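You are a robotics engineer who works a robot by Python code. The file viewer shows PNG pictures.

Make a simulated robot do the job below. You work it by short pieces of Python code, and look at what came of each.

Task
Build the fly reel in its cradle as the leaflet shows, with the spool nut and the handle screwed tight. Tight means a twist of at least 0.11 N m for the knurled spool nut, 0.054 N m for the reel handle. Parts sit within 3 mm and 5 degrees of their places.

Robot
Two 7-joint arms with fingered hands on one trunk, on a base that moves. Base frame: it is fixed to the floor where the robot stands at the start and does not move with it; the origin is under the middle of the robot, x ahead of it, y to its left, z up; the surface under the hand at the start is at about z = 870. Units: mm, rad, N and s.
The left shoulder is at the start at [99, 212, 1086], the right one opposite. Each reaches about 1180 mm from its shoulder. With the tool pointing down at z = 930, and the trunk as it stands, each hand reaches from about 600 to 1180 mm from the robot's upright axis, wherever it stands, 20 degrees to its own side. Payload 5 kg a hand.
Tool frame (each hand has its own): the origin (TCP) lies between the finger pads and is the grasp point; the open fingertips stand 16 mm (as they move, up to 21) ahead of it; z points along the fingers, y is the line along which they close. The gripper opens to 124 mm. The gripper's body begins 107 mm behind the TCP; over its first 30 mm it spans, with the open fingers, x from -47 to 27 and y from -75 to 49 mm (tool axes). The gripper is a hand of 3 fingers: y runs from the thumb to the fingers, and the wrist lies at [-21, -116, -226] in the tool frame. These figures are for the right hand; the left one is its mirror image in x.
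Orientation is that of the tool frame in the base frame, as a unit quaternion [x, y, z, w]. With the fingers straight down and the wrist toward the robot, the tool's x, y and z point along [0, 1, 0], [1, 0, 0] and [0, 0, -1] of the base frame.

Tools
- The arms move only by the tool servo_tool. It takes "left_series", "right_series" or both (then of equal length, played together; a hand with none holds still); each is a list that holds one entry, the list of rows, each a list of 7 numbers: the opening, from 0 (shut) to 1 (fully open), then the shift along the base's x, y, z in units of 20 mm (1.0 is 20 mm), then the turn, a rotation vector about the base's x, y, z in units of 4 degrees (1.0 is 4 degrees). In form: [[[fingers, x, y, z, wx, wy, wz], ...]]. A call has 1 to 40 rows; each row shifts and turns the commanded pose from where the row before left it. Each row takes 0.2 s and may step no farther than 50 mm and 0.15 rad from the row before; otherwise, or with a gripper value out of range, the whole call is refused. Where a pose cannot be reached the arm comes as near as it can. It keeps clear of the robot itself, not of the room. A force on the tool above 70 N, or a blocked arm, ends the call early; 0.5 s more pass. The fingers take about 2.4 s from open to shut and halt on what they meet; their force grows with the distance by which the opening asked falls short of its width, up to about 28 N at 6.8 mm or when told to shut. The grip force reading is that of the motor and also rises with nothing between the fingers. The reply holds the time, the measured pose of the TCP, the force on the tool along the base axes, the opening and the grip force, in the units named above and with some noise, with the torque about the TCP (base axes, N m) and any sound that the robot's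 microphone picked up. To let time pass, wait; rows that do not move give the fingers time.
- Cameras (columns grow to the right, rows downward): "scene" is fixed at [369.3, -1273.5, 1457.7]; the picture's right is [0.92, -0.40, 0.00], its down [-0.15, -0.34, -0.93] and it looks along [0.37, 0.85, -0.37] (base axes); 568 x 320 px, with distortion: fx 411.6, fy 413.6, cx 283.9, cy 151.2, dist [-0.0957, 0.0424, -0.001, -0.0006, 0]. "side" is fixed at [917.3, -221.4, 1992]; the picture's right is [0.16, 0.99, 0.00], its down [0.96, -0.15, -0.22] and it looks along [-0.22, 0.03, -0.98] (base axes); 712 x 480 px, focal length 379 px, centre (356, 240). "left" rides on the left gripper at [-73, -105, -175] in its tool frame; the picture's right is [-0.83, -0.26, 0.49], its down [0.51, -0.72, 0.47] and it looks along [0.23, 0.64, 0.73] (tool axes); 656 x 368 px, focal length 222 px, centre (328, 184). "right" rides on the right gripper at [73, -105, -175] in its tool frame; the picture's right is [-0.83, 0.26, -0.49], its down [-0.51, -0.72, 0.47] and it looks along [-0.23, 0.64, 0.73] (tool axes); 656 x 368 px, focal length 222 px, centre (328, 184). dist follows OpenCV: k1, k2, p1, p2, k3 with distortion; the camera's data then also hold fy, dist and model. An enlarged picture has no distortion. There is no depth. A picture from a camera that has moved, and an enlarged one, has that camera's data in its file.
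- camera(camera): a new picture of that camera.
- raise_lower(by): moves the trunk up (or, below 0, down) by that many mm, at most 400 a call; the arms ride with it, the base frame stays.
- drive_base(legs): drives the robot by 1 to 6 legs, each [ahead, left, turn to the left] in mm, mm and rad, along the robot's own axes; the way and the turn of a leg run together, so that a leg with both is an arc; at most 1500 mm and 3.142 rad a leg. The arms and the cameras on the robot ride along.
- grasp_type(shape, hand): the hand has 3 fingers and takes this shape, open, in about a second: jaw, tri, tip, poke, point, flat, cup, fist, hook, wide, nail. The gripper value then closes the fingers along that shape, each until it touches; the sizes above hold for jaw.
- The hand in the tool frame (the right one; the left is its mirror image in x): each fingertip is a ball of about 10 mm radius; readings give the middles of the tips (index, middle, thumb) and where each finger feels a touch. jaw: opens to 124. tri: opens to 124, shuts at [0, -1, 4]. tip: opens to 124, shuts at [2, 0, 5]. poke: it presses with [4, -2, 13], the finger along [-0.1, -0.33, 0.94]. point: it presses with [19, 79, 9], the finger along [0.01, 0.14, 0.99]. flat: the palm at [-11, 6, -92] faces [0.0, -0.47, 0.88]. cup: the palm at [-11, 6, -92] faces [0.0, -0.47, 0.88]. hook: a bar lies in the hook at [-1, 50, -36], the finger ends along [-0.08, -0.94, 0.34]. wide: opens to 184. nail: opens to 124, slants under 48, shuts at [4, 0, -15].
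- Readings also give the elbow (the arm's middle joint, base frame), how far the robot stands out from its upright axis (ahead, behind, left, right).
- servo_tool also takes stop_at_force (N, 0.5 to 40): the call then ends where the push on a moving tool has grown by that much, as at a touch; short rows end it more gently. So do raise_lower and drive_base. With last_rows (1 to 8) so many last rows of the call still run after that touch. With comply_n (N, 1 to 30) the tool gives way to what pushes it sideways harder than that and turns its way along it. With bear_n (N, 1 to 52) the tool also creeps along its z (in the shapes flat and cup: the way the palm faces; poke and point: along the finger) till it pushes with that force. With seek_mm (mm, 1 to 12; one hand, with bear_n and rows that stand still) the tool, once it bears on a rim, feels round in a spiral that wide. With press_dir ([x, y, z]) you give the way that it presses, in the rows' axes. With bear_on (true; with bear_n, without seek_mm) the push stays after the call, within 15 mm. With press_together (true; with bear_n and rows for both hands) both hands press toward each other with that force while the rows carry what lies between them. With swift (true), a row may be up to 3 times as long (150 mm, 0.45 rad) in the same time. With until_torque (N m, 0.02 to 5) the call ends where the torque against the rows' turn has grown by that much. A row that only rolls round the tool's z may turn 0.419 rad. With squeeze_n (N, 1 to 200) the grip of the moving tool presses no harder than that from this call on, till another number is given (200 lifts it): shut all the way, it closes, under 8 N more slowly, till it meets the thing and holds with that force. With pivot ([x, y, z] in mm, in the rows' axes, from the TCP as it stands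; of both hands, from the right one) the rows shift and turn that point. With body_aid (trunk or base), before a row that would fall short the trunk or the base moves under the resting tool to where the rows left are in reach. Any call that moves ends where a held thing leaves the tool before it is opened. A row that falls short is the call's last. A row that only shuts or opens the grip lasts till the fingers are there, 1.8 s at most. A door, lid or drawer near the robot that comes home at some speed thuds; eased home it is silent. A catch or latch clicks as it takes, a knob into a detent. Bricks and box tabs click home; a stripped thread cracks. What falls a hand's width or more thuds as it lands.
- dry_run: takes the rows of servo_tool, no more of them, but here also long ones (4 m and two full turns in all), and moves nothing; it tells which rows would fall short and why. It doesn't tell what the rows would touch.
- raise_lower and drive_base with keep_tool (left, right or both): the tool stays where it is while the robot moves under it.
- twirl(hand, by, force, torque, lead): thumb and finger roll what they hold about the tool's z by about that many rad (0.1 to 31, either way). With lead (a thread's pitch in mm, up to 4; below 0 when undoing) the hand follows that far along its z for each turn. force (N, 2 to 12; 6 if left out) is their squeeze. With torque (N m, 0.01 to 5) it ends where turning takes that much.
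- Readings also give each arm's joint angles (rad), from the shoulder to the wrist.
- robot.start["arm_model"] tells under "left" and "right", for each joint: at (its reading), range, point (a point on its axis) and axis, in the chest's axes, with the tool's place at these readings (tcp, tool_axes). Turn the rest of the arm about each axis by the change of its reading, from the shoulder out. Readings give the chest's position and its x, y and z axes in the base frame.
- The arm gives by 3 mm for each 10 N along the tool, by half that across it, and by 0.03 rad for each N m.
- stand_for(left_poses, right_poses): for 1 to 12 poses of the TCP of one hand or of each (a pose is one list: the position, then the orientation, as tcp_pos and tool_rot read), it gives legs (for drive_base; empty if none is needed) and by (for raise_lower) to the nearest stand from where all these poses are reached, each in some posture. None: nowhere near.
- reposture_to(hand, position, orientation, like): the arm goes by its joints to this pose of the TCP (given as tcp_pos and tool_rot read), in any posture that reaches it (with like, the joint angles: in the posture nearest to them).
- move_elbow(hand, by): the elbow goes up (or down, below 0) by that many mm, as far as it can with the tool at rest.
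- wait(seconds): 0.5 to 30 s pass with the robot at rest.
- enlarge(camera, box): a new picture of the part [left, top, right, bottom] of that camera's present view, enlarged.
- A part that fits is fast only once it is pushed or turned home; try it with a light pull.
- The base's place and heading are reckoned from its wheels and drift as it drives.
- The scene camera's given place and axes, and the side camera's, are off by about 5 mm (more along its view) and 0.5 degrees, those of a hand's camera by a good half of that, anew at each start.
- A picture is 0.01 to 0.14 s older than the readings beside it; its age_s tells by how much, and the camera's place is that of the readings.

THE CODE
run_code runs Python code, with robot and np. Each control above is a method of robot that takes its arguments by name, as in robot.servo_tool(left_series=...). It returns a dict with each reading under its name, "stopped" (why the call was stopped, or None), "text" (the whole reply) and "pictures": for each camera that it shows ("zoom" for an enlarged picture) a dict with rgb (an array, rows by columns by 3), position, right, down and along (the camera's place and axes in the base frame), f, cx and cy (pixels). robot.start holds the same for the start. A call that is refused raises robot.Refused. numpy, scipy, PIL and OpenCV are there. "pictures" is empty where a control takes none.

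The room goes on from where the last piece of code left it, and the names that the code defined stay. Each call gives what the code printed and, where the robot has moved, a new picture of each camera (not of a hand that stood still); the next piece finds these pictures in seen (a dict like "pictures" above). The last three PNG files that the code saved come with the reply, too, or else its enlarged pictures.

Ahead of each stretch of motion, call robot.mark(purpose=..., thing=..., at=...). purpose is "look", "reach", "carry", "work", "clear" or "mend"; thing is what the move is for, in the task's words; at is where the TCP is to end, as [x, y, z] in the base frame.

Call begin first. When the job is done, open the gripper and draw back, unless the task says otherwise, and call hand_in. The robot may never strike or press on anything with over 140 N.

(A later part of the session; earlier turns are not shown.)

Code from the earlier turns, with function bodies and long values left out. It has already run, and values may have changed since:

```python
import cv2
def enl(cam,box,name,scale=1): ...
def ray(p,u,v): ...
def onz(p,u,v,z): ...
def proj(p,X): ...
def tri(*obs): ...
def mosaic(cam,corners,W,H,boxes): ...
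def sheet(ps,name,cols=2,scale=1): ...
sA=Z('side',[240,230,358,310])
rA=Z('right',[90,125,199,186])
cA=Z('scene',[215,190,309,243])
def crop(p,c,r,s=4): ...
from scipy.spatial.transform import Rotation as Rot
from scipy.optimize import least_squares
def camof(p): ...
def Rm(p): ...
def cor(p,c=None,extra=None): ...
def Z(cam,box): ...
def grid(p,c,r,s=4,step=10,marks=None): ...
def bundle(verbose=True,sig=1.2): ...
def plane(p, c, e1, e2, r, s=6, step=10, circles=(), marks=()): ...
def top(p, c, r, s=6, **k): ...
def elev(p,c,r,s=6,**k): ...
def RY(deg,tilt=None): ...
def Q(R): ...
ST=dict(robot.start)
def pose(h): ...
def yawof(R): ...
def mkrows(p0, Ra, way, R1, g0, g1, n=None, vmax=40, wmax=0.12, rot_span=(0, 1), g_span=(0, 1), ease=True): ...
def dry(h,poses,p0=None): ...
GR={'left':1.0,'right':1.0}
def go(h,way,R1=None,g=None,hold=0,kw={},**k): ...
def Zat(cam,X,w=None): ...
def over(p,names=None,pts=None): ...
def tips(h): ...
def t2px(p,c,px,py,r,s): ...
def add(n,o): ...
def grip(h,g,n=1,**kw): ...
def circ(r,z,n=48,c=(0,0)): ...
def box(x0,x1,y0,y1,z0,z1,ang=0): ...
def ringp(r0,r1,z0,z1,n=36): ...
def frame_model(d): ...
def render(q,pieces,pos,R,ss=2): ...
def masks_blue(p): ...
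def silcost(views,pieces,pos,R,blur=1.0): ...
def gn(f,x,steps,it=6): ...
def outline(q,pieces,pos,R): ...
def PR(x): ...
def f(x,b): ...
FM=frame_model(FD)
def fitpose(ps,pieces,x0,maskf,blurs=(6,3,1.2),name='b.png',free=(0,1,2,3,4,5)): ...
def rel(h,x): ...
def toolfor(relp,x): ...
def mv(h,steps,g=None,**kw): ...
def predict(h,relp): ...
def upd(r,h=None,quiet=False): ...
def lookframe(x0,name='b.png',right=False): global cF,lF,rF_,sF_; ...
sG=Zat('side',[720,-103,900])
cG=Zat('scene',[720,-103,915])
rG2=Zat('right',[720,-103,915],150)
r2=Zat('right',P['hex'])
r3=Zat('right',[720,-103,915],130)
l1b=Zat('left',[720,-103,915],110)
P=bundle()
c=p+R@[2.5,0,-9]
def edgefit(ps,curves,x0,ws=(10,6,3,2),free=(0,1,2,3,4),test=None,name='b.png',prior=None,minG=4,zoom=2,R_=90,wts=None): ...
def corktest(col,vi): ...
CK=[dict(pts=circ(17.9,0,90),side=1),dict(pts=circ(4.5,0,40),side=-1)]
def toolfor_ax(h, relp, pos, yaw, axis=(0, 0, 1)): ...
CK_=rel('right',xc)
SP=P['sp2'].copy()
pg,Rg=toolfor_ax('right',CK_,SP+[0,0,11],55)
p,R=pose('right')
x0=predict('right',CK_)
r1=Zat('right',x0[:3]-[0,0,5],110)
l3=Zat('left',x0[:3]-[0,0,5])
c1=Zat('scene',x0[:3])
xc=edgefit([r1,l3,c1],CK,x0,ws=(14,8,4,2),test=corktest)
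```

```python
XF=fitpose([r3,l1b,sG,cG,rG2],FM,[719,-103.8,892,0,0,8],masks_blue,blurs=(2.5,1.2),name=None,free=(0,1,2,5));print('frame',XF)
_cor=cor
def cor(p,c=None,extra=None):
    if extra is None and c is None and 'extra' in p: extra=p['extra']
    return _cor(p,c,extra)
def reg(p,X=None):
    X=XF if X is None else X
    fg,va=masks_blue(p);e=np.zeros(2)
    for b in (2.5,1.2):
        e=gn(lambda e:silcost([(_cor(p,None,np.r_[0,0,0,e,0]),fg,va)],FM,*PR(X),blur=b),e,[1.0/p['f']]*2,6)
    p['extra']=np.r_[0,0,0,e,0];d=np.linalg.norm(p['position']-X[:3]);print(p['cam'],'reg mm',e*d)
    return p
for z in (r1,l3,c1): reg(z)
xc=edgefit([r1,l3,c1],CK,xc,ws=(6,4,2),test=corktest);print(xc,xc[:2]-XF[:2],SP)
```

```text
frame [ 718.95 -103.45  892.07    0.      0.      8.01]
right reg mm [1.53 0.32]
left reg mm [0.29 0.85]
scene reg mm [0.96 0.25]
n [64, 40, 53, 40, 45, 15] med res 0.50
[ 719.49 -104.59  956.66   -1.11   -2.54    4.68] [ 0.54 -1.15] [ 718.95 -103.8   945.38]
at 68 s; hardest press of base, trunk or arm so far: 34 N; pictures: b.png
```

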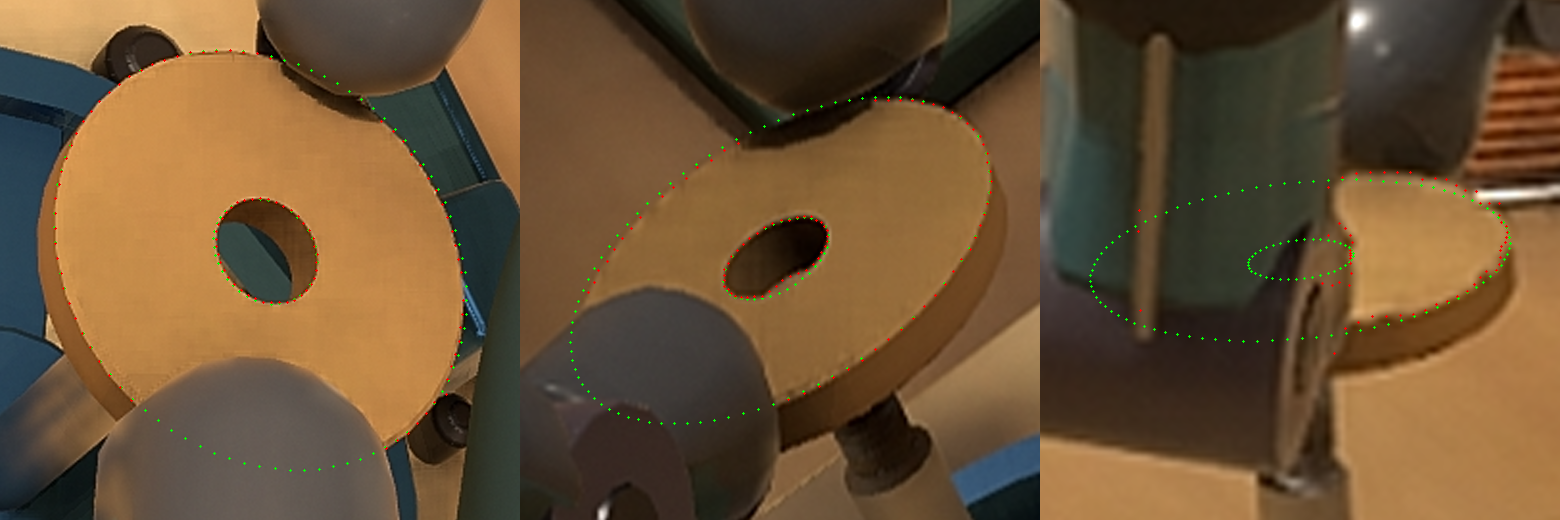

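```python
r=mv('right',[[-0.5,0.7,-2,0.5,1.0,0],[-0.3,0.4,-2,0.5,1.0,0]]+[[0,0,-2.5]]*4,stop_at_force=2.5)
x0=predict('right',CK_)
def looks(c,cams=('right','left','scene'),w={}):
    return [reg(Zat(k,c,w.get(k))) for k in cams]
vs=looks(x0[:3]-[0,0,8],w={'right':130})
xc=edgefit(vs,CK,x0,ws=(10,6,4,2),test=corktest);print(xc,xc[:2]-XF[:2])
```

```text
right t 69.5 pos [ 722.9 -103.3  935.1] yaw 54.8 z-axis [-0.106, 0.075, -0.992] F [1.2, -1.4, 0.4] M [0.01, -0.02, 0.05] gap 28.0 gf 4.6
   tips [[4.4, 23.4, -13.6], [-13.1, -3.8, -67.3], [3.2, -25.6, -16.5]] q [-0.267, 2.381, 0.812, 1.88, 2.257, -0.59, -0.237]
   stopped: None | ['right_touch: [[0.5, 17.6, -6.8], -, [-1.2, -18.4, -5.6]]', "right joints allow a turn about the tool's z of: [0.349, -1.571]", 'hardest press of base, trunk or arm so far: 34 N']
   elbows [478.2, 500.5, 1066.9] [400.8, -523.9, 1296.9]
right reg mm [1.   1.56]
left reg mm [0.37 0.86]
scene reg mm [0.6  0.16]
n [64, 40, 54, 38, 37, 13] med res 0.50
[ 718.9  -102.68  943.54    0.24    0.05    4.67] [-0.05  0.77]
at 70 s; hardest press of base, trunk or arm so far: 34 N; pictures: scene, right, side, b.png
```

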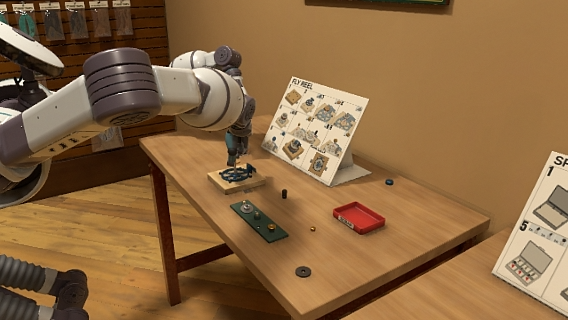

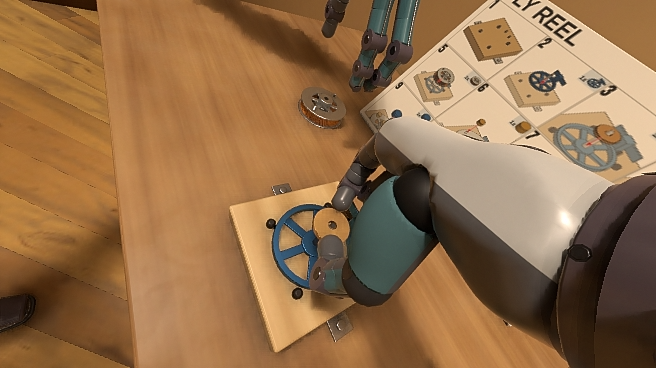

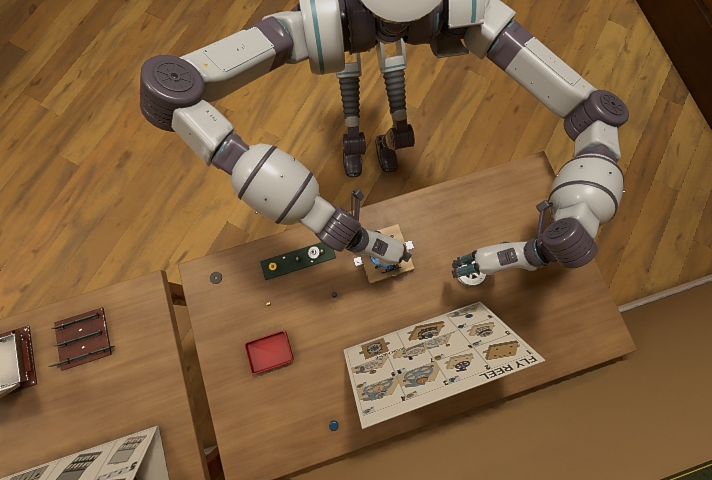

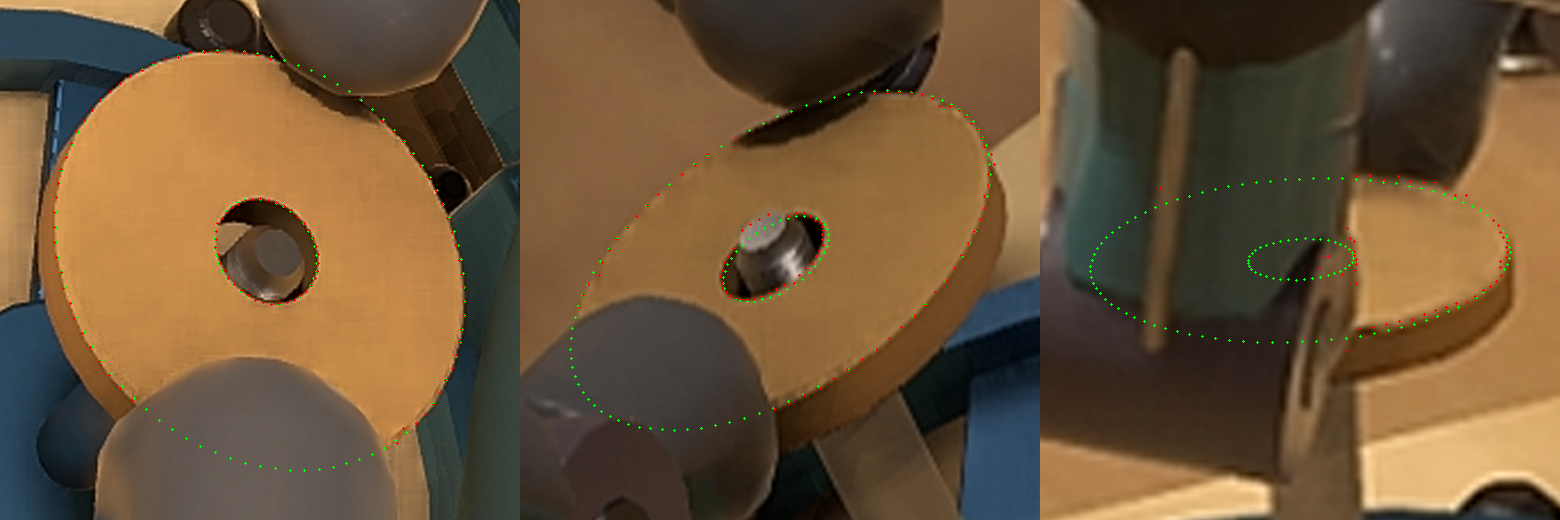

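```python
r=mv('right',[[0,-0.4,-2],[0,-0.2,-2.5],[0,0,-2.5]]+[[0,0,-4.5]]*6+[[0,0,-1.5]]*6,stop_at_force=2.5)
x0=predict('right',CK_)
vs=looks(x0[:3],w={'right':150})
xc=edgefit(vs,CK,x0,ws=(10,6,4,2),test=corktest);print(xc,xc[:2]-XF[:2])
sheet(vs,'a.png')
```

```text
right t 70.7 pos [ 721.1 -102.6  931.8] yaw 54.8 z-axis [-0.106, 0.075, -0.992] F [0.4, 0.1, -0.2] M [0.0, 0.0, 0.02] gap 28.0 gf 4.7
   tips [[4.4, 23.4, -13.6], [-13.1, -3.8, -67.3], [2.9, -26.1, -15.7]] q [-0.271, 2.381, 0.812, 1.881, 2.253, -0.586, -0.237]
   stopped: stopped in row 4 (right hand): the force on the tool changed by as much as was asked; the commanded pose now lies on the row's line, as far along as the tool got | ['right_touch: [[1.4, 17.0, -6.9], -, [-1.9, -18.5, -5.8]]', "right joints allow a turn about the tool's z of: [0.349, -1.571]", 'hardest press of base, trunk or arm so far: 34 N', "stopped in row 4 (right hand): the force on the tool changed by as much as was asked; the commanded pose now lies on the row's line, as far along as the tool got"]
   elbows [478.2, 500.5, 1066.9] [397.7, -523.6, 1300.3]
right reg mm [-0.29  1.09]
left reg mm [0.34 0.51]
scene reg mm [0.79 0.43]
n [66, 40, 54, 33, 36, 13] med res 0.49
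[ 718.98 -103.05  940.46   -0.17   -0.53    4.67] [0.03 0.39]
at 71 s; hardest press of base, trunk or arm so far: 34 N; pictures: scene, right, side, b.png, a.png
```

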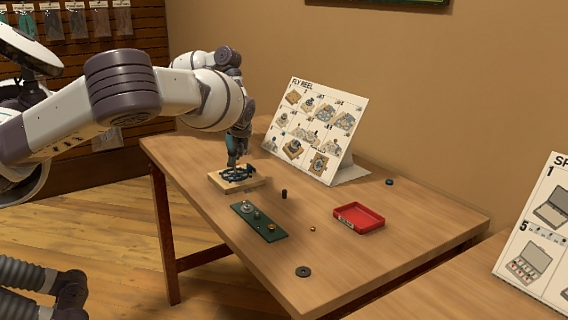

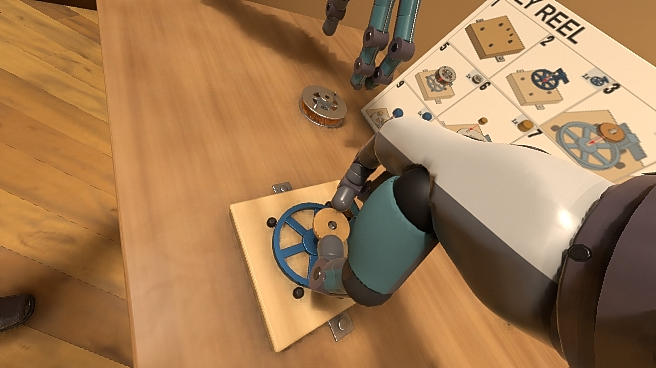

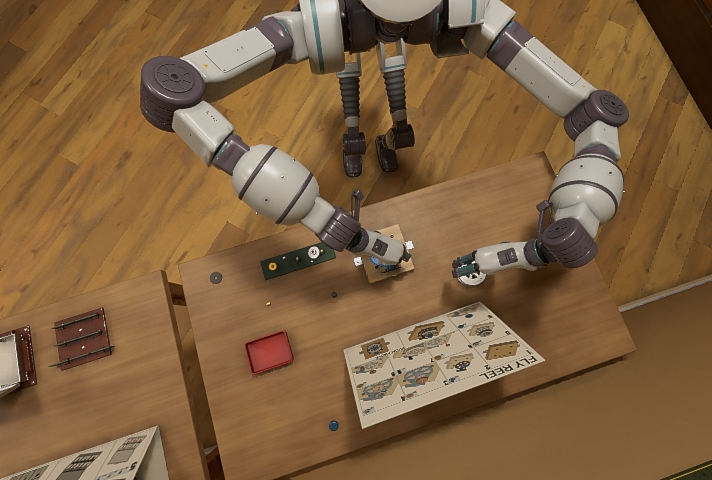

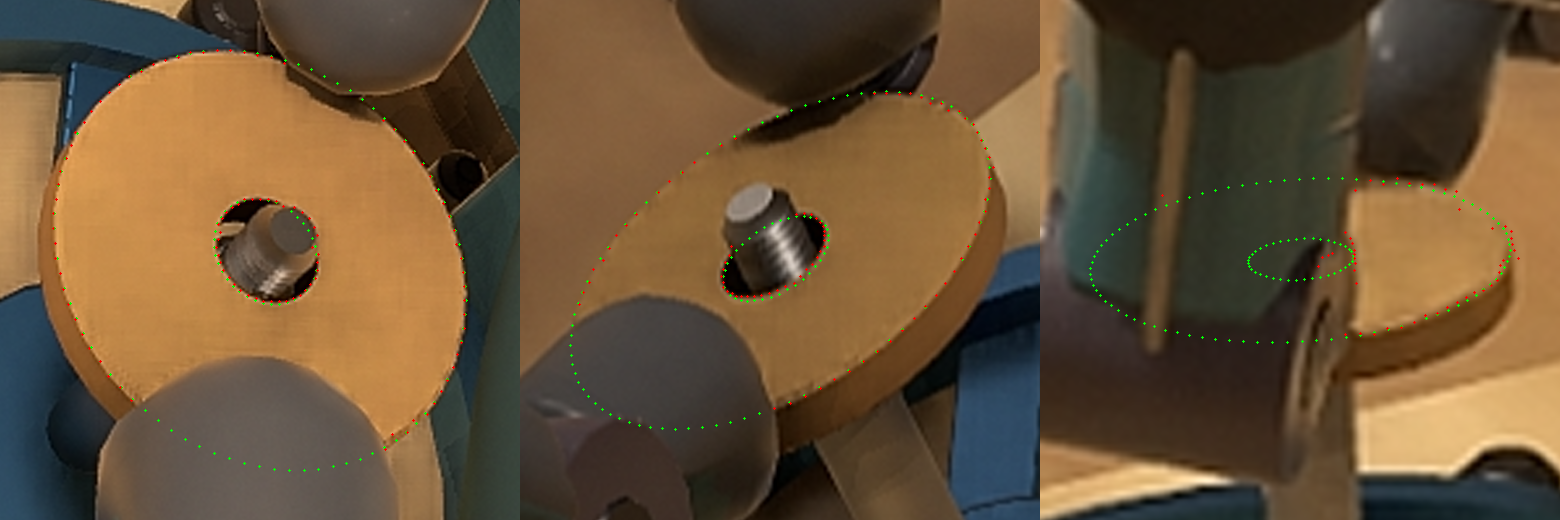

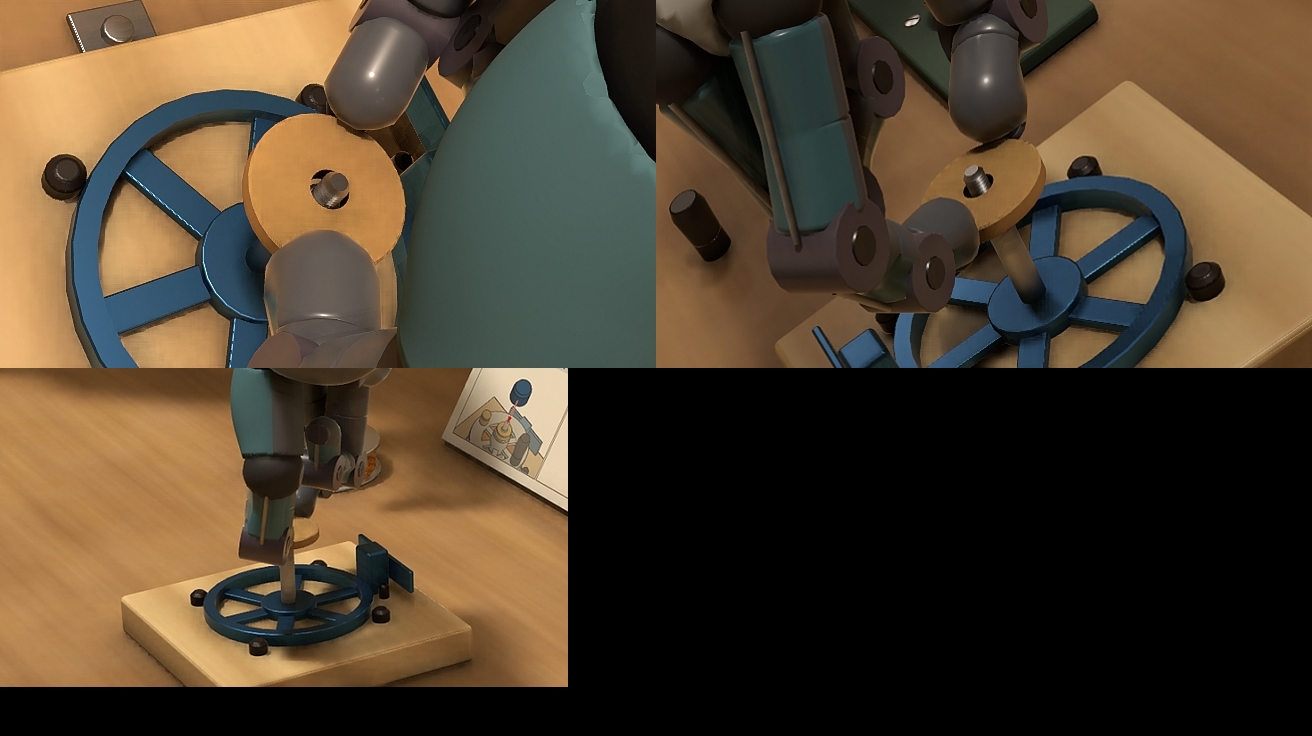

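```python
r=mv('right',[[0,-0.5,0],[0,-0.2,-1.2],[0,0,-1.5],[0,0,-2.5]]+[[0,0,-4.5]]*6+[[0,0,-1.5]]*6,stop_at_force=3.5)
x0=predict('right',CK_)
vs=looks(x0[:3],w={'right':150})
xc=edgefit(vs,CK,x0,ws=(10,6,4,2),test=corktest,name=None);print(xc,xc[:2]-XF[:2])
sheet(vs,'a.png')
```

```text
right t 74.5 pos [ 722.4 -103.9  893.1] yaw 54.8 z-axis [-0.106, 0.075, -0.992] F [1.0, -0.6, 0.2] M [0.0, -0.01, -0.02] gap 28.0 gf 5.6
   tips [[4.4, 23.4, -13.6], [-13.1, -3.8, -67.3], [3.2, -24.6, -16.8]] q [-0.318, 2.384, 0.791, 1.888, 2.217, -0.532, -0.237]
   stopped: stopped in row 16 (right hand): the force on the tool changed by as much as was asked; the commanded pose now lies on the row's line, as far along as the tool got | ['right_touch: [[0.6, 17.2, -7.3], -, [-2.2, -18.2, -6.1]]', "right joints allow a turn about the tool's z of: [0.349, -1.571]", 'hardest press of base, trunk or arm so far: 34 N', "stopped in row 16 (right hand): the force on the tool changed by as much as was asked; the commanded pose now lies on the row's line, as far along as the tool got"]
   elbows [478.2, 500.5, 1066.9] [409.7, -522.7, 1282.3]
right reg mm [1.14 1.21]
left reg mm [-0.04  0.91]
scene reg mm [0.4  0.23]
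n [62, 25, 54, 28, 43, 10] med res 0.46
[ 719.14 -103.74  903.4    -0.23   -0.13    4.67] [ 0.19 -0.29]
at 74 s; hardest press of base, trunk or arm so far: 34 N; pictures: scene, right, side, a.png
```

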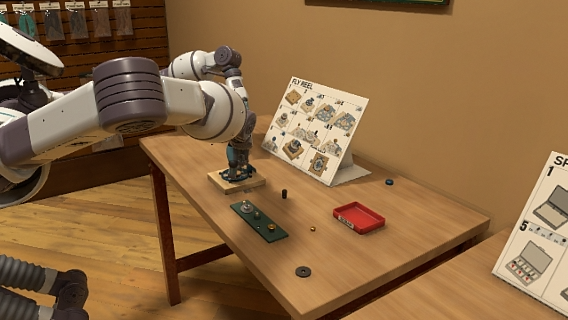

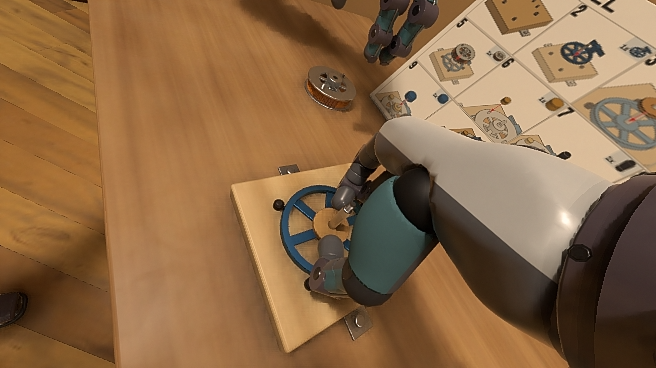

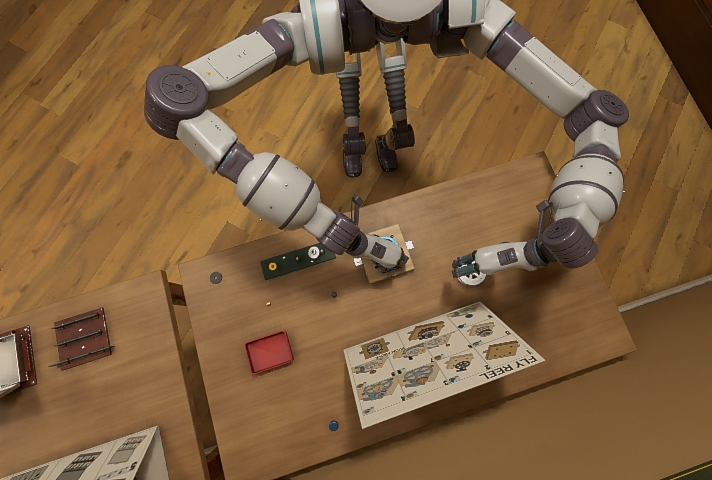

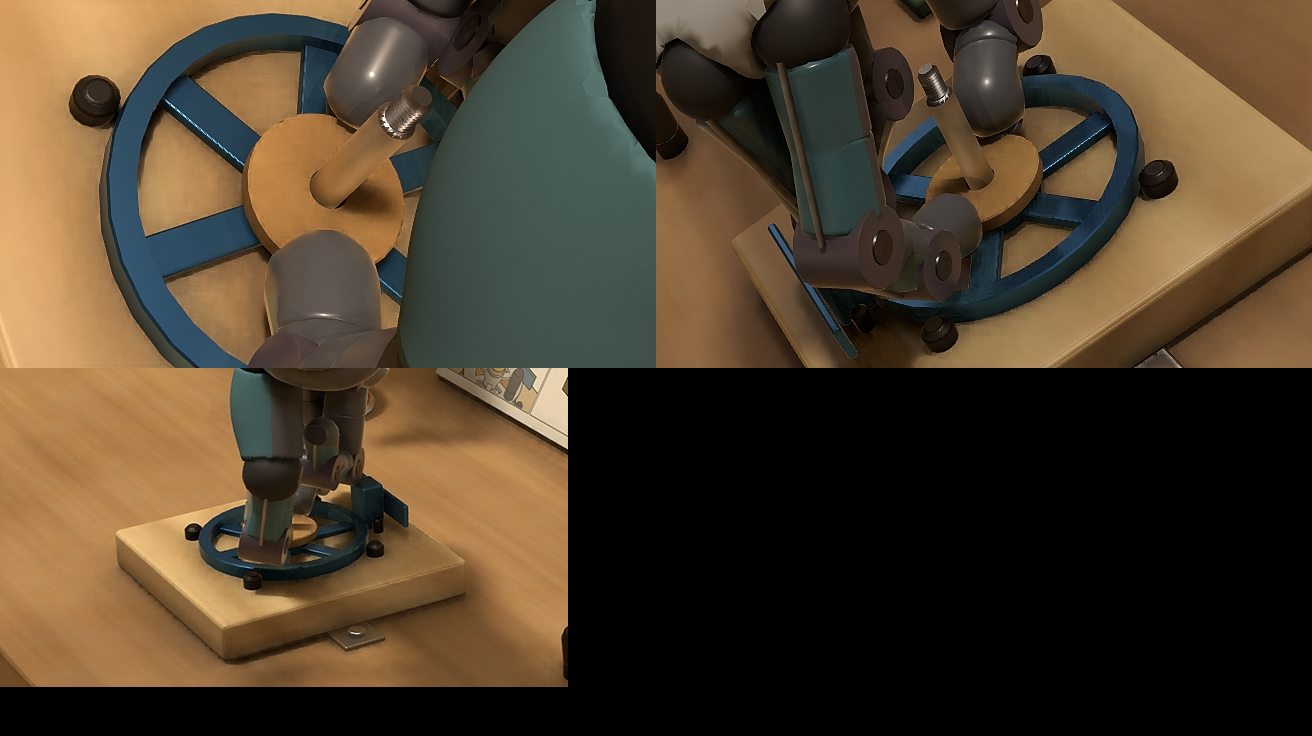

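```python
def hexpts(af,z,n=8,ang=0):
    R_=af/np.sqrt(3);V=np.array([[R_*np.cos(a),R_*np.sin(a),z] for a in np.radians(ang+np.arange(7)*60)])
    return [np.array([V[i]+(V[i+1]-V[i])*t for t in np.linspace(0.12,0.88,n)]) for i in range(6)]
l4b=Zat('left',P['hex'])
sheet([crop(r2,(310,195),110,3),crop(sA,(445,133),55,6),crop(l4b,(328,184),55,6),crop(cA,(195,105),55,6)],'a.png')
# leaflet: hex in step 4 and spool in step 5
p=Zat('right',[1030,-170,1050],160);p_=Zat('right',[980,90,1000],160)
sheet([p,p_],'b.png',scale=1.2)
```

```text
at 74 s; hardest press of base, trunk or arm so far: 34 N; pictures: a.png, b.png
```

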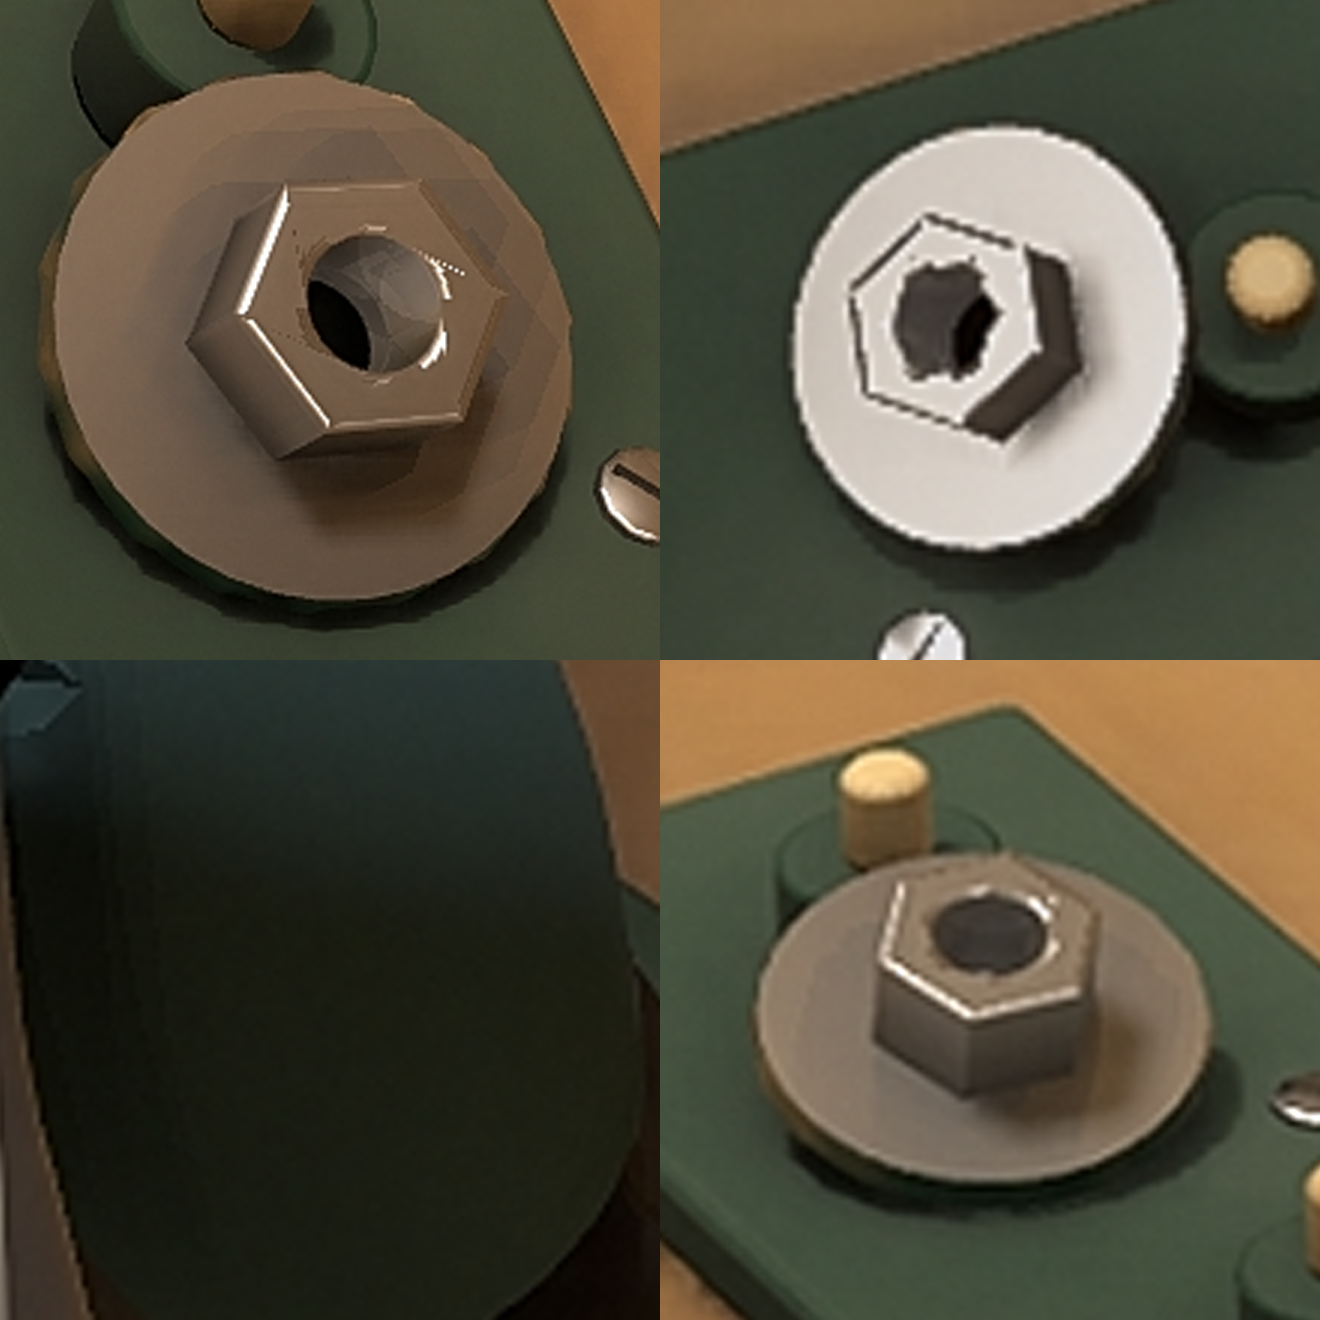

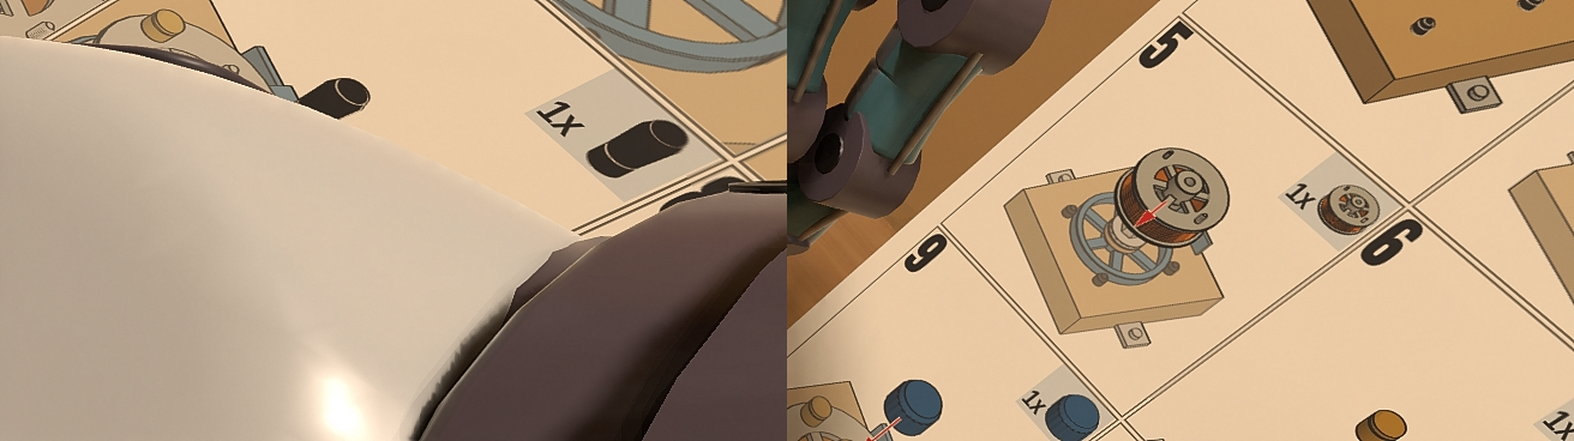

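```python
ob=[(r2,[(200+x/3,85+y/3) for x,y in [(289,183),(421,178),(508,293),(463,417),(330,428),(241,316)]],[(200+x/3,85+y/3) for x,y in [(186,342),(281,459)]]),
(sA,[(390+(x-660)/6,78+y/6) for x,y in [(924,213),(1028,248),(1040,350),(965,428),(863,396),(850,290)]],[(390+(x-660)/6,78+y/6) for x,y in [(1082,368),(1004,444)]]),
(cA,[(140+(x-660)/6,50+(y-660)/6) for x,y in [(903,880),(1010,853),(1100,912),(1088,990),(973,1017),(880,958)]],[(140+(x-660)/6,50+(y-660)/6) for x,y in [(874,1035),(965,1096),(1080,1068)]])]
def f(x):
    po,Ro=PR(x);r=[]
    for p,tp,bt in ob:
        for z,L in ((x[7],tp),(0,bt)):
            uv=proj(cor(p),circ(x[6],z,6)@Ro.T+po)
            for u in L: d=uv-u;r.append(d[np.argmin((d**2).sum(1))])
    return np.concatenate(r)
s=least_squares(f,[686,-310,886,15,0,0,9.5,8],loss='soft_l1');print(s.x,np.abs(s.fun).mean())
xh=s.x[:6];HH=s.x[7];HR=s.x[6]
for rr in (16.5,17,17.5):
    CL=[dict(pts=circ(rr,0,90))]+[dict(pts=h,c=[0,0,HH]) for h in hexpts(HR*np.sqrt(3)-0.3,HH)]
    x=edgefit([r2,sA,cA,rA],CL,xh,ws=(3,2),free=range(6));print(rr,x)
```

```text
[ 685.65 -310.98  886.47   16.91    0.66    1.52    9.12    8.49] 0.35934484305041875
n [52, 8, 8, 8, 8, 8, 7, 90, 8, 8, 8, 8, 8, 8, 87, 8, 8, 8, 8, 8, 8, 58, 8, 8, 8, 8, 8, 8] med res 1.22
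16.5 [ 686.39 -311.27  885.64   14.65   -4.46   -0.34]
n [78, 8, 8, 8, 8, 8, 8, 90, 8, 8, 8, 8, 8, 8, 90, 8, 8, 8, 8, 8, 8, 90, 8, 8, 8, 8, 8, 8] med res 0.76
17 [ 685.48 -310.51  886.21   19.28   -2.31    0.82]
n [90, 8, 8, 8, 8, 8, 8, 90, 8, 8, 8, 8, 8, 8, 90, 8, 8, 8, 8, 8, 8, 90, 8, 8, 8, 8, 8, 8] med res 0.45
17.5 [ 685.7  -310.78  886.13   17.31   -0.82    1.68]
at 74 s; hardest press of base, trunk or arm so far: 34 N; pictures: b.png
```

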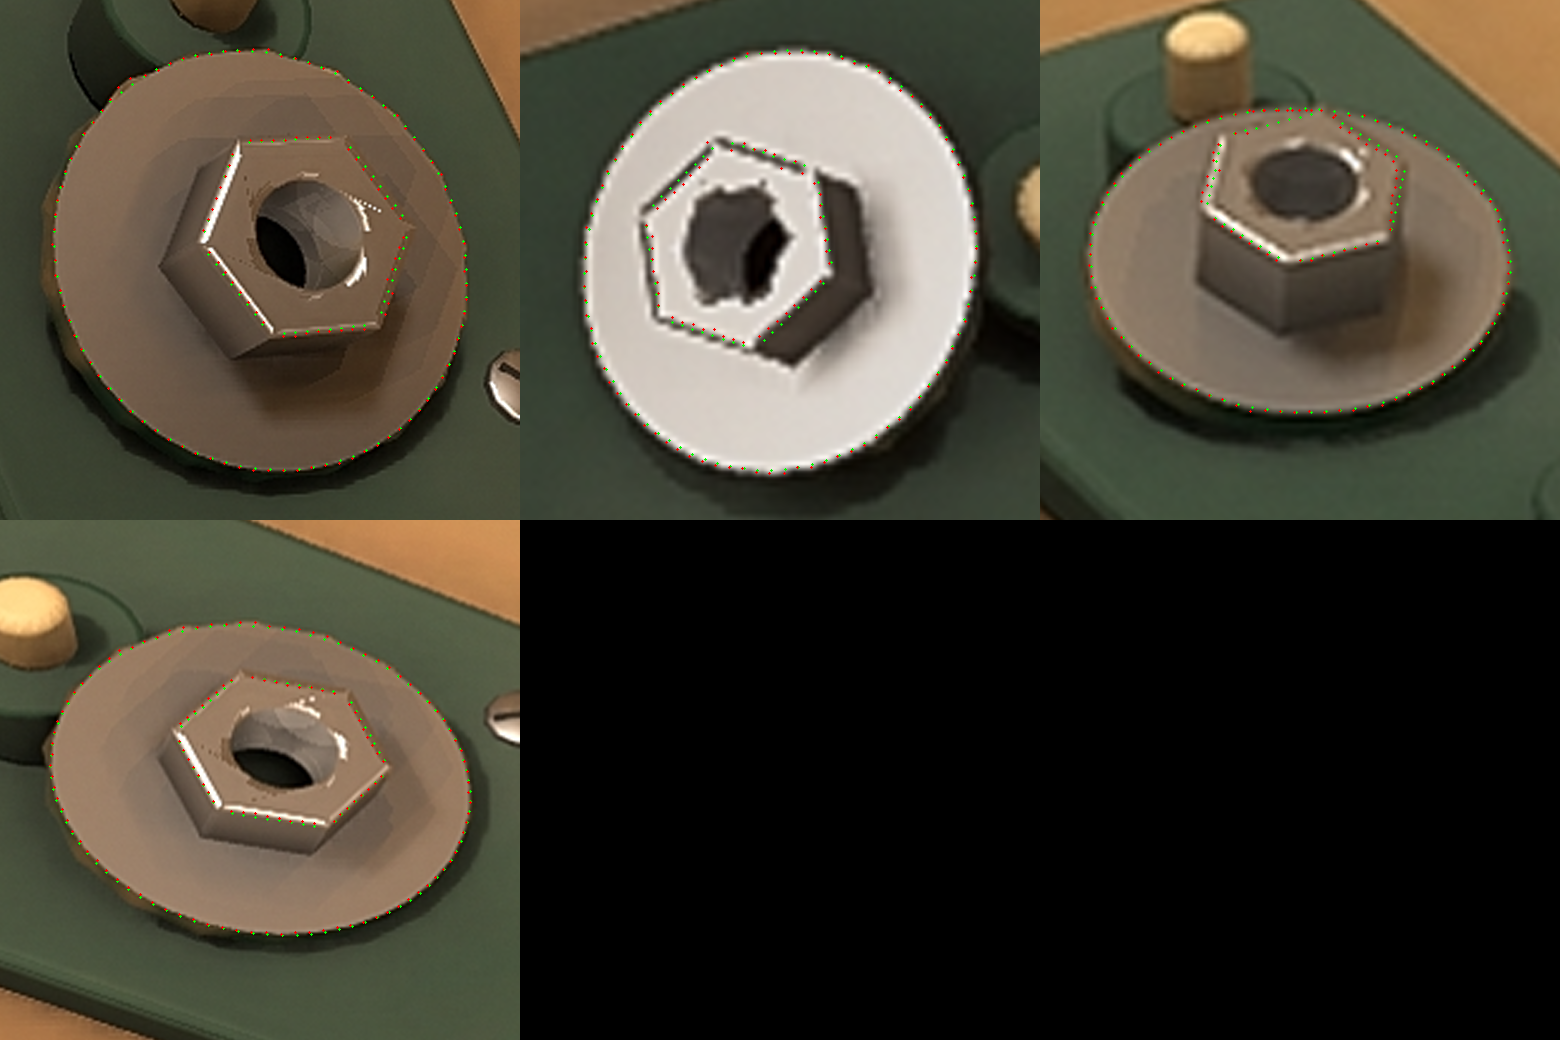

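```python
xh=x.copy();po,Ro=PR(xh);ax=Ro[:,2]
Rh=RY(0,[xh[3],xh[4],0]);ph=po-Rh@np.array([3.5,-0.8,-8.7]);hov=ph+ax*32
p,R=pose('right')
print(ph,hov);t=dry('right',[(p+[0,0,70],R),(hov+[0,0,30],Rh),(hov,Rh),(ph,Rh)]);print(t)
if t.startswith('every row'):
    robot.mark(purpose='clear',thing='cork drag disc',at=(p+[0,0,65]).tolist())
    GR['right']=0.31
    r=upd(robot.servo_tool(right_series=[[[0.31,0,0,0,0,0,0],[0.31,0,0,0.15,0,0,0],[0.33,0,0,0.5,0,0,0],[0.35,0,0,0.9,0,0,0],[0.36,0,0,1.0,0,0,0],[0.36,0,-0.1,0.8,0,0,0]]]),'right');GR['right']=0.36
    robot.mark(purpose='reach',thing='hex clutch plate',at=ph.tolist())
    p,R=pose('right')
    r=go('right',[p+[0,-40,20],hov+ax*45,hov],Rh,g=0.36,vmax=35)
    r2=Zat('right',po,120);c2_=Zat('scene',po);s2=Zat('side',po);l2_=Zat('left',po)
    sheet([r2,c2_,s2,l2_],'a.png')
```

```text
[ 686.63 -311.53  876.8 ] [ 686.18 -321.06  907.34]
every row is in reach
right fingertips at the last pose, as now bent (base frame): [[709.0, -313.0, 893.0], [681.0, -345.0, 939.0], [661.0, -314.0, 894.0]]
right t 77.0 pos [ 721.5 -107.   960.9] yaw 54.7 z-axis [-0.103, 0.072, -0.992] F [-0.9, -0.2, 0.5] M [0.02, -0.04, 0.05] gap 43.5 gf 0.1
   tips [[3.2, 32.1, -13.8], [-13.7, -4.2, -57.4], [2.0, -33.0, -15.9]] q [-0.248, 2.365, 0.846, 1.869, 2.264, -0.646, -0.23]
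   stopped: None | ["right joints allow a turn about the tool's z of: [1.92, -1.571]", 'hardest press of base, trunk or arm so far: 34 N']
   elbows [478.2, 500.5, 1066.9] [391.7, -526.7, 1299.4]
right t 80.0 pos [ 686.5 -321.3  907.6] yaw 0.2 z-axis [0.012, 0.3, -0.954] F [-0.5, -0.1, -0.4] M [-0.02, -0.01, 0.0] gap 43.7 gf 0.0
   tips [[3.2, 32.1, -13.8], [-13.7, -4.2, -57.4], [2.0, -33.0, -15.9]] q [0.26, 2.442, -0.061, 2.128, 1.541, -0.073, 1.155]
   stopped: None | ["right joints allow a turn about the tool's z of: [2.618, 0.0]", 'hardest press of base, trunk or arm so far: 34 N']
   elbows [478.2, 500.5, 1066.9] [265.2, -519.1, 1416.5]
at 80 s; hardest press of base, trunk or arm so far: 34 N; pictures: scene, right, side, a.png
```

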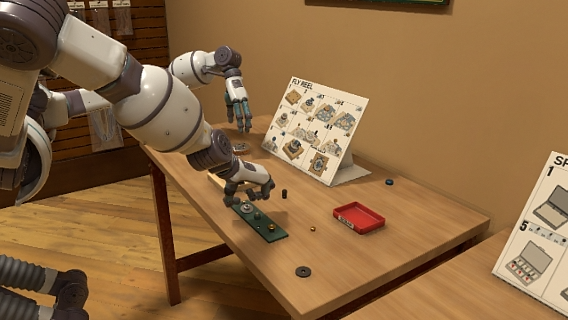

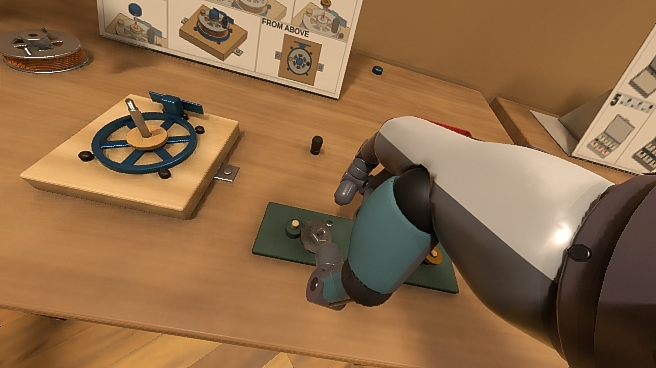

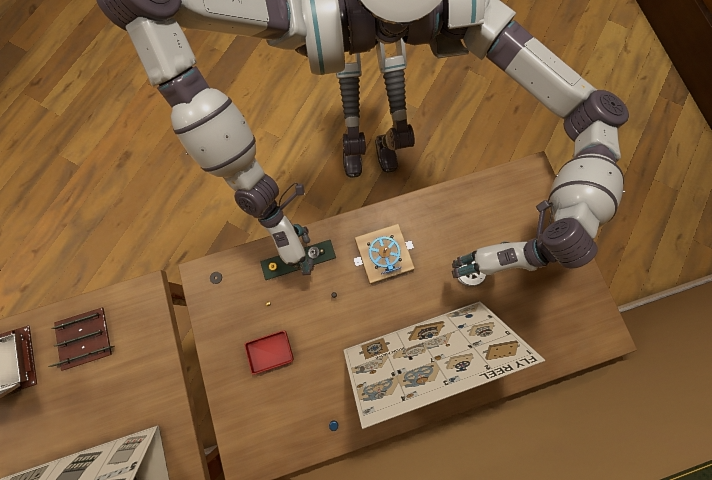

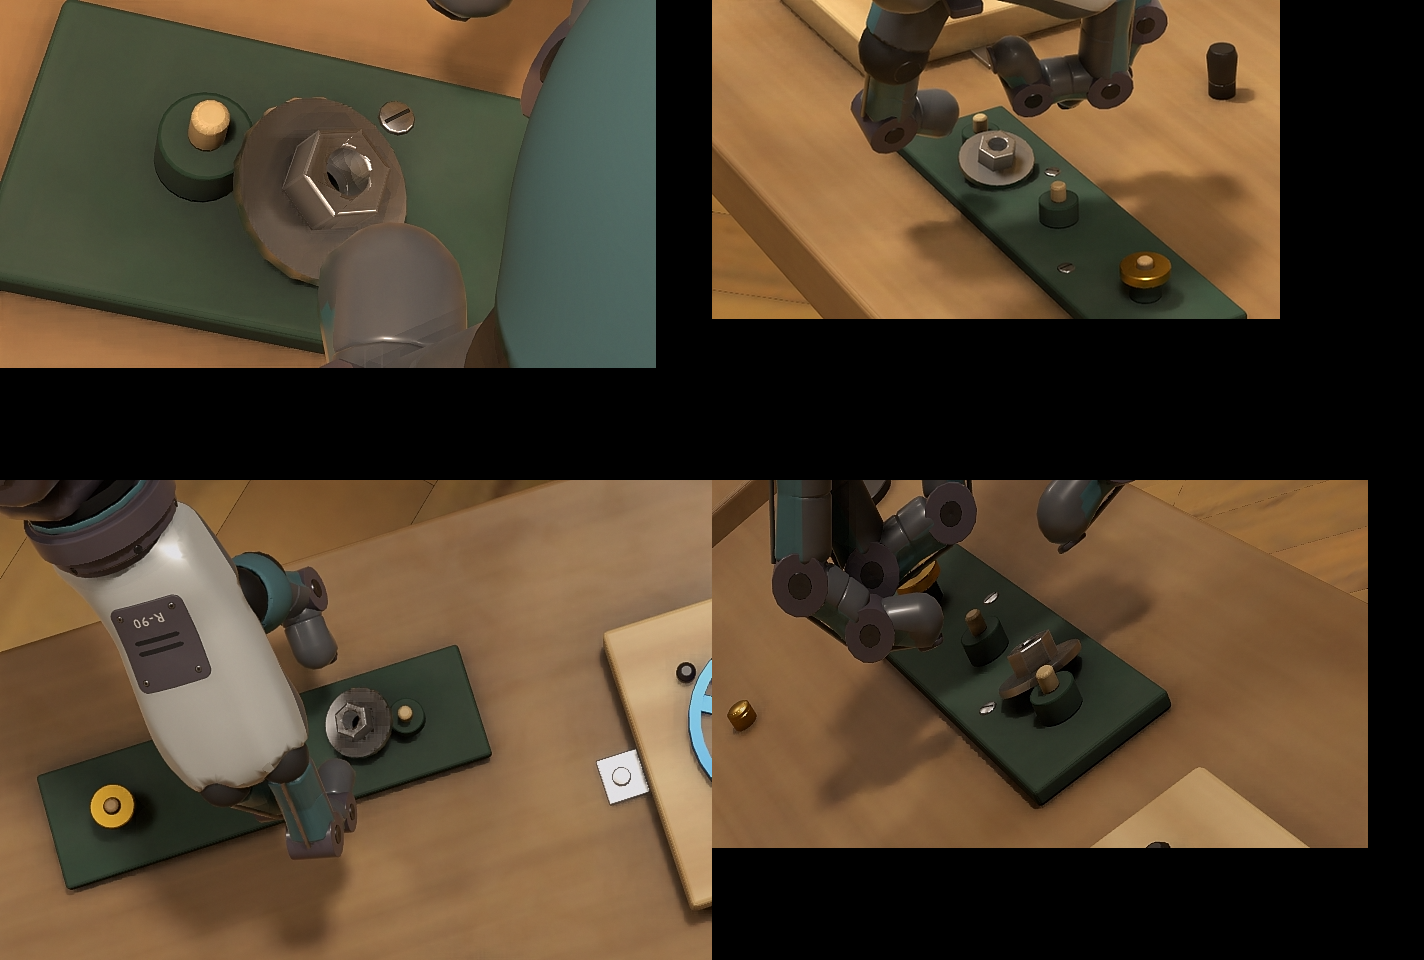

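```python
print(dry('right',[(ph,Rh),(ph+[0,0,30],Rh),([700,-220,975],RY(33,[8,0,0])),([722,-105,960],RY(66)),([722,-105,900],RY(66))]))
AM=robot.start['arm_model']
def fk(h,q):
    m=AM[h];R=np.eye(3);t=np.zeros(3);J=[]
    for i in range(7):
        a=R@np.array(m['axis'][i]);pt=R@np.array(m['point'][i])+t;J.append((pt,a))
        Ri=Rot.from_rotvec(a/np.linalg.norm(a)*(q[i]-m['at'][i])).as_matrix();R=Ri@R;t=Ri@(t-pt)+pt
    C=np.array(ST['chest axes']).T;c=np.array(ST['chest position'])
    return C@(R@np.array(m['tcp'])+t)+c,C@R@np.array(m['tool_axes']).T,[C@j[0]+c for j in J]
p,R,J=fk('right',ST['right_joint angles']);print(p,pose('right')[0],J[3])
def ik(h,pos,R1,q0,elbow_z=None):
    lo,hi=np.array(AM[h]['range']).T
    def f(q):
        p,R,J=fk(h,q);r=[p-pos,300*Rot.from_matrix(R@R1.T).as_rotvec(),0.5*(q-q0)]
        if elbow_z is not None: r.append([0.2*(J[3][2]-elbow_z)])
        return np.concatenate(r)
    s=least_squares(f,np.clip(q0,lo+1e-3,hi-1e-3),bounds=(lo,hi));p,R,J=fk(h,s.x);return s.x,J[3],np.linalg.norm(s.fun[:6])
for ez in (1400,1300,1200,1100,1000):
    for pos,RR in ((hov,Rh),(np.array([722,-105,900]),RY(66))):
        print(ez,*ik('right',pos,RR,np.array([0.2,1.7,0.5,1.9,1.8,-0.9,0.]),ez))
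```

```text
every row is in reach
right fingertips at the last pose, as now bent (base frame): [[732.0, -74.0, 914.0], [732.0, -113.0, 957.0], [707.0, -134.0, 916.0]]
[ 686.03 -321.27  907.67] [ 686.5 -321.3  907.6] [ 262.84 -522.75 1415.76]
1400 [ 0.26  2.38 -0.02  2.13  1.47 -0.14  1.2 ] [ 255.75 -542.13 1399.94] 0.015070058323772239
1400 [-0.14  2.57  0.52  1.89  2.74 -0.41 -0.86] [ 404.89 -458.51 1363.68] 1.3515550284056919
1300 [ 0.22  2.09  0.2   2.13  1.44 -0.45  1.08] [ 227.3  -623.71 1299.98] 0.004621659338059223
1300 [-0.28  2.42  0.76  1.89  2.29 -0.53 -0.51] [ 409.36 -510.41 1299.97] 0.0026474351444995122
1200 [ 0.    1.87  0.55  2.13  1.38 -0.71  1.  ] [ 215.89 -664.36 1200.  ] 0.0029615529258250166
1200 [-0.56  2.28  1.16  1.89  1.94 -0.76 -0.28] [ 415.02 -555.2  1200.02] 0.0009888089157703253
1100 [-0.82  1.75  1.5   2.13  1.32 -0.94  0.93] [ 215.83 -677.73 1100.17] 0.002713909411944048
1100 [-0.91  2.24  1.61  1.89  1.73 -0.99 -0.2 ] [ 421.05 -567.24 1100.06] 0.0010821591915563535
1000 [-1.15  1.75  1.86  2.13  1.3  -1.    0.91] [ 218.47 -676.94 1073.41] 0.7612662842024086
1000 [-1.15  2.27  1.92  1.89  1.61 -1.16 -0.18] [ 425.59 -558.49 1031.35] 0.23641309958764142
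at 80 s; hardest press of base, trunk or arm so far: 34 N; pictures: scene, side
```

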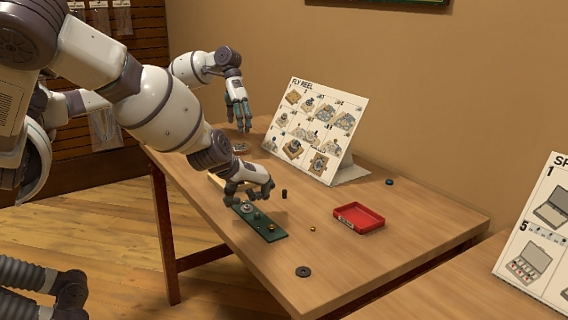

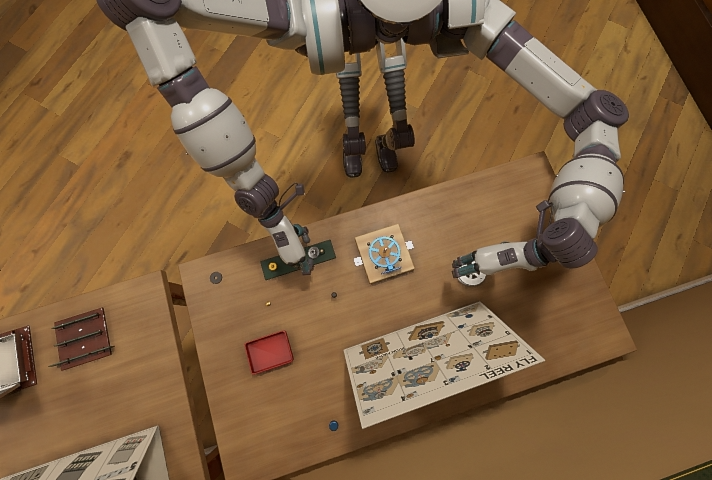

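```python
r=upd(robot.move_elbow(hand='right',by=-200),'right')
r2=Zat('right',po,120);c2_=Zat('scene',po);s2=Zat('side',po);l2_=Zat('left',po)
CL=[dict(pts=circ(17.5,0,90))]+[dict(pts=h,c=[0,0,HH]) for h in hexpts(HR*np.sqrt(3)-0.3,HH)]
x=edgefit([r2],CL,xh,ws=(8,4,2),free=(0,1,2),prior=(xh,[2,2,0.3,1,1,1]));print(xh,x,rel('right',x)[0],rel('right',x)[1][:,2])
```

```text
right t 82.2 pos [ 687.3 -321.4  908.5] yaw 0.1 z-axis [0.012, 0.301, -0.954] F [-0.1, 0.4, -0.2] M [0.01, -0.04, 0.01] gap 43.7 gf 0.0
   tips [[3.2, 32.1, -13.8], [-13.7, -4.2, -57.4], [2.0, -33.0, -15.9]] q [0.059, 1.897, 0.478, 2.128, 1.403, -0.668, 0.995]
   stopped: None | ['hardest press of base, trunk or arm so far: 34 N']
   elbows [478.2, 500.5, 1066.9] [219.8, -660.9, 1214.1]
n [70, 8, 8, 8, 8, 8, 8] med res 0.51
[ 685.7  -310.78  886.13   17.31   -0.82    1.68] [ 685.61 -308.85  885.87   17.31   -0.82    1.68] [ 5.17 -1.96 25.34] [ 0. -0. -1.]
at 82 s; hardest press of base, trunk or arm so far: 34 N; pictures: scene, side, b.png
```

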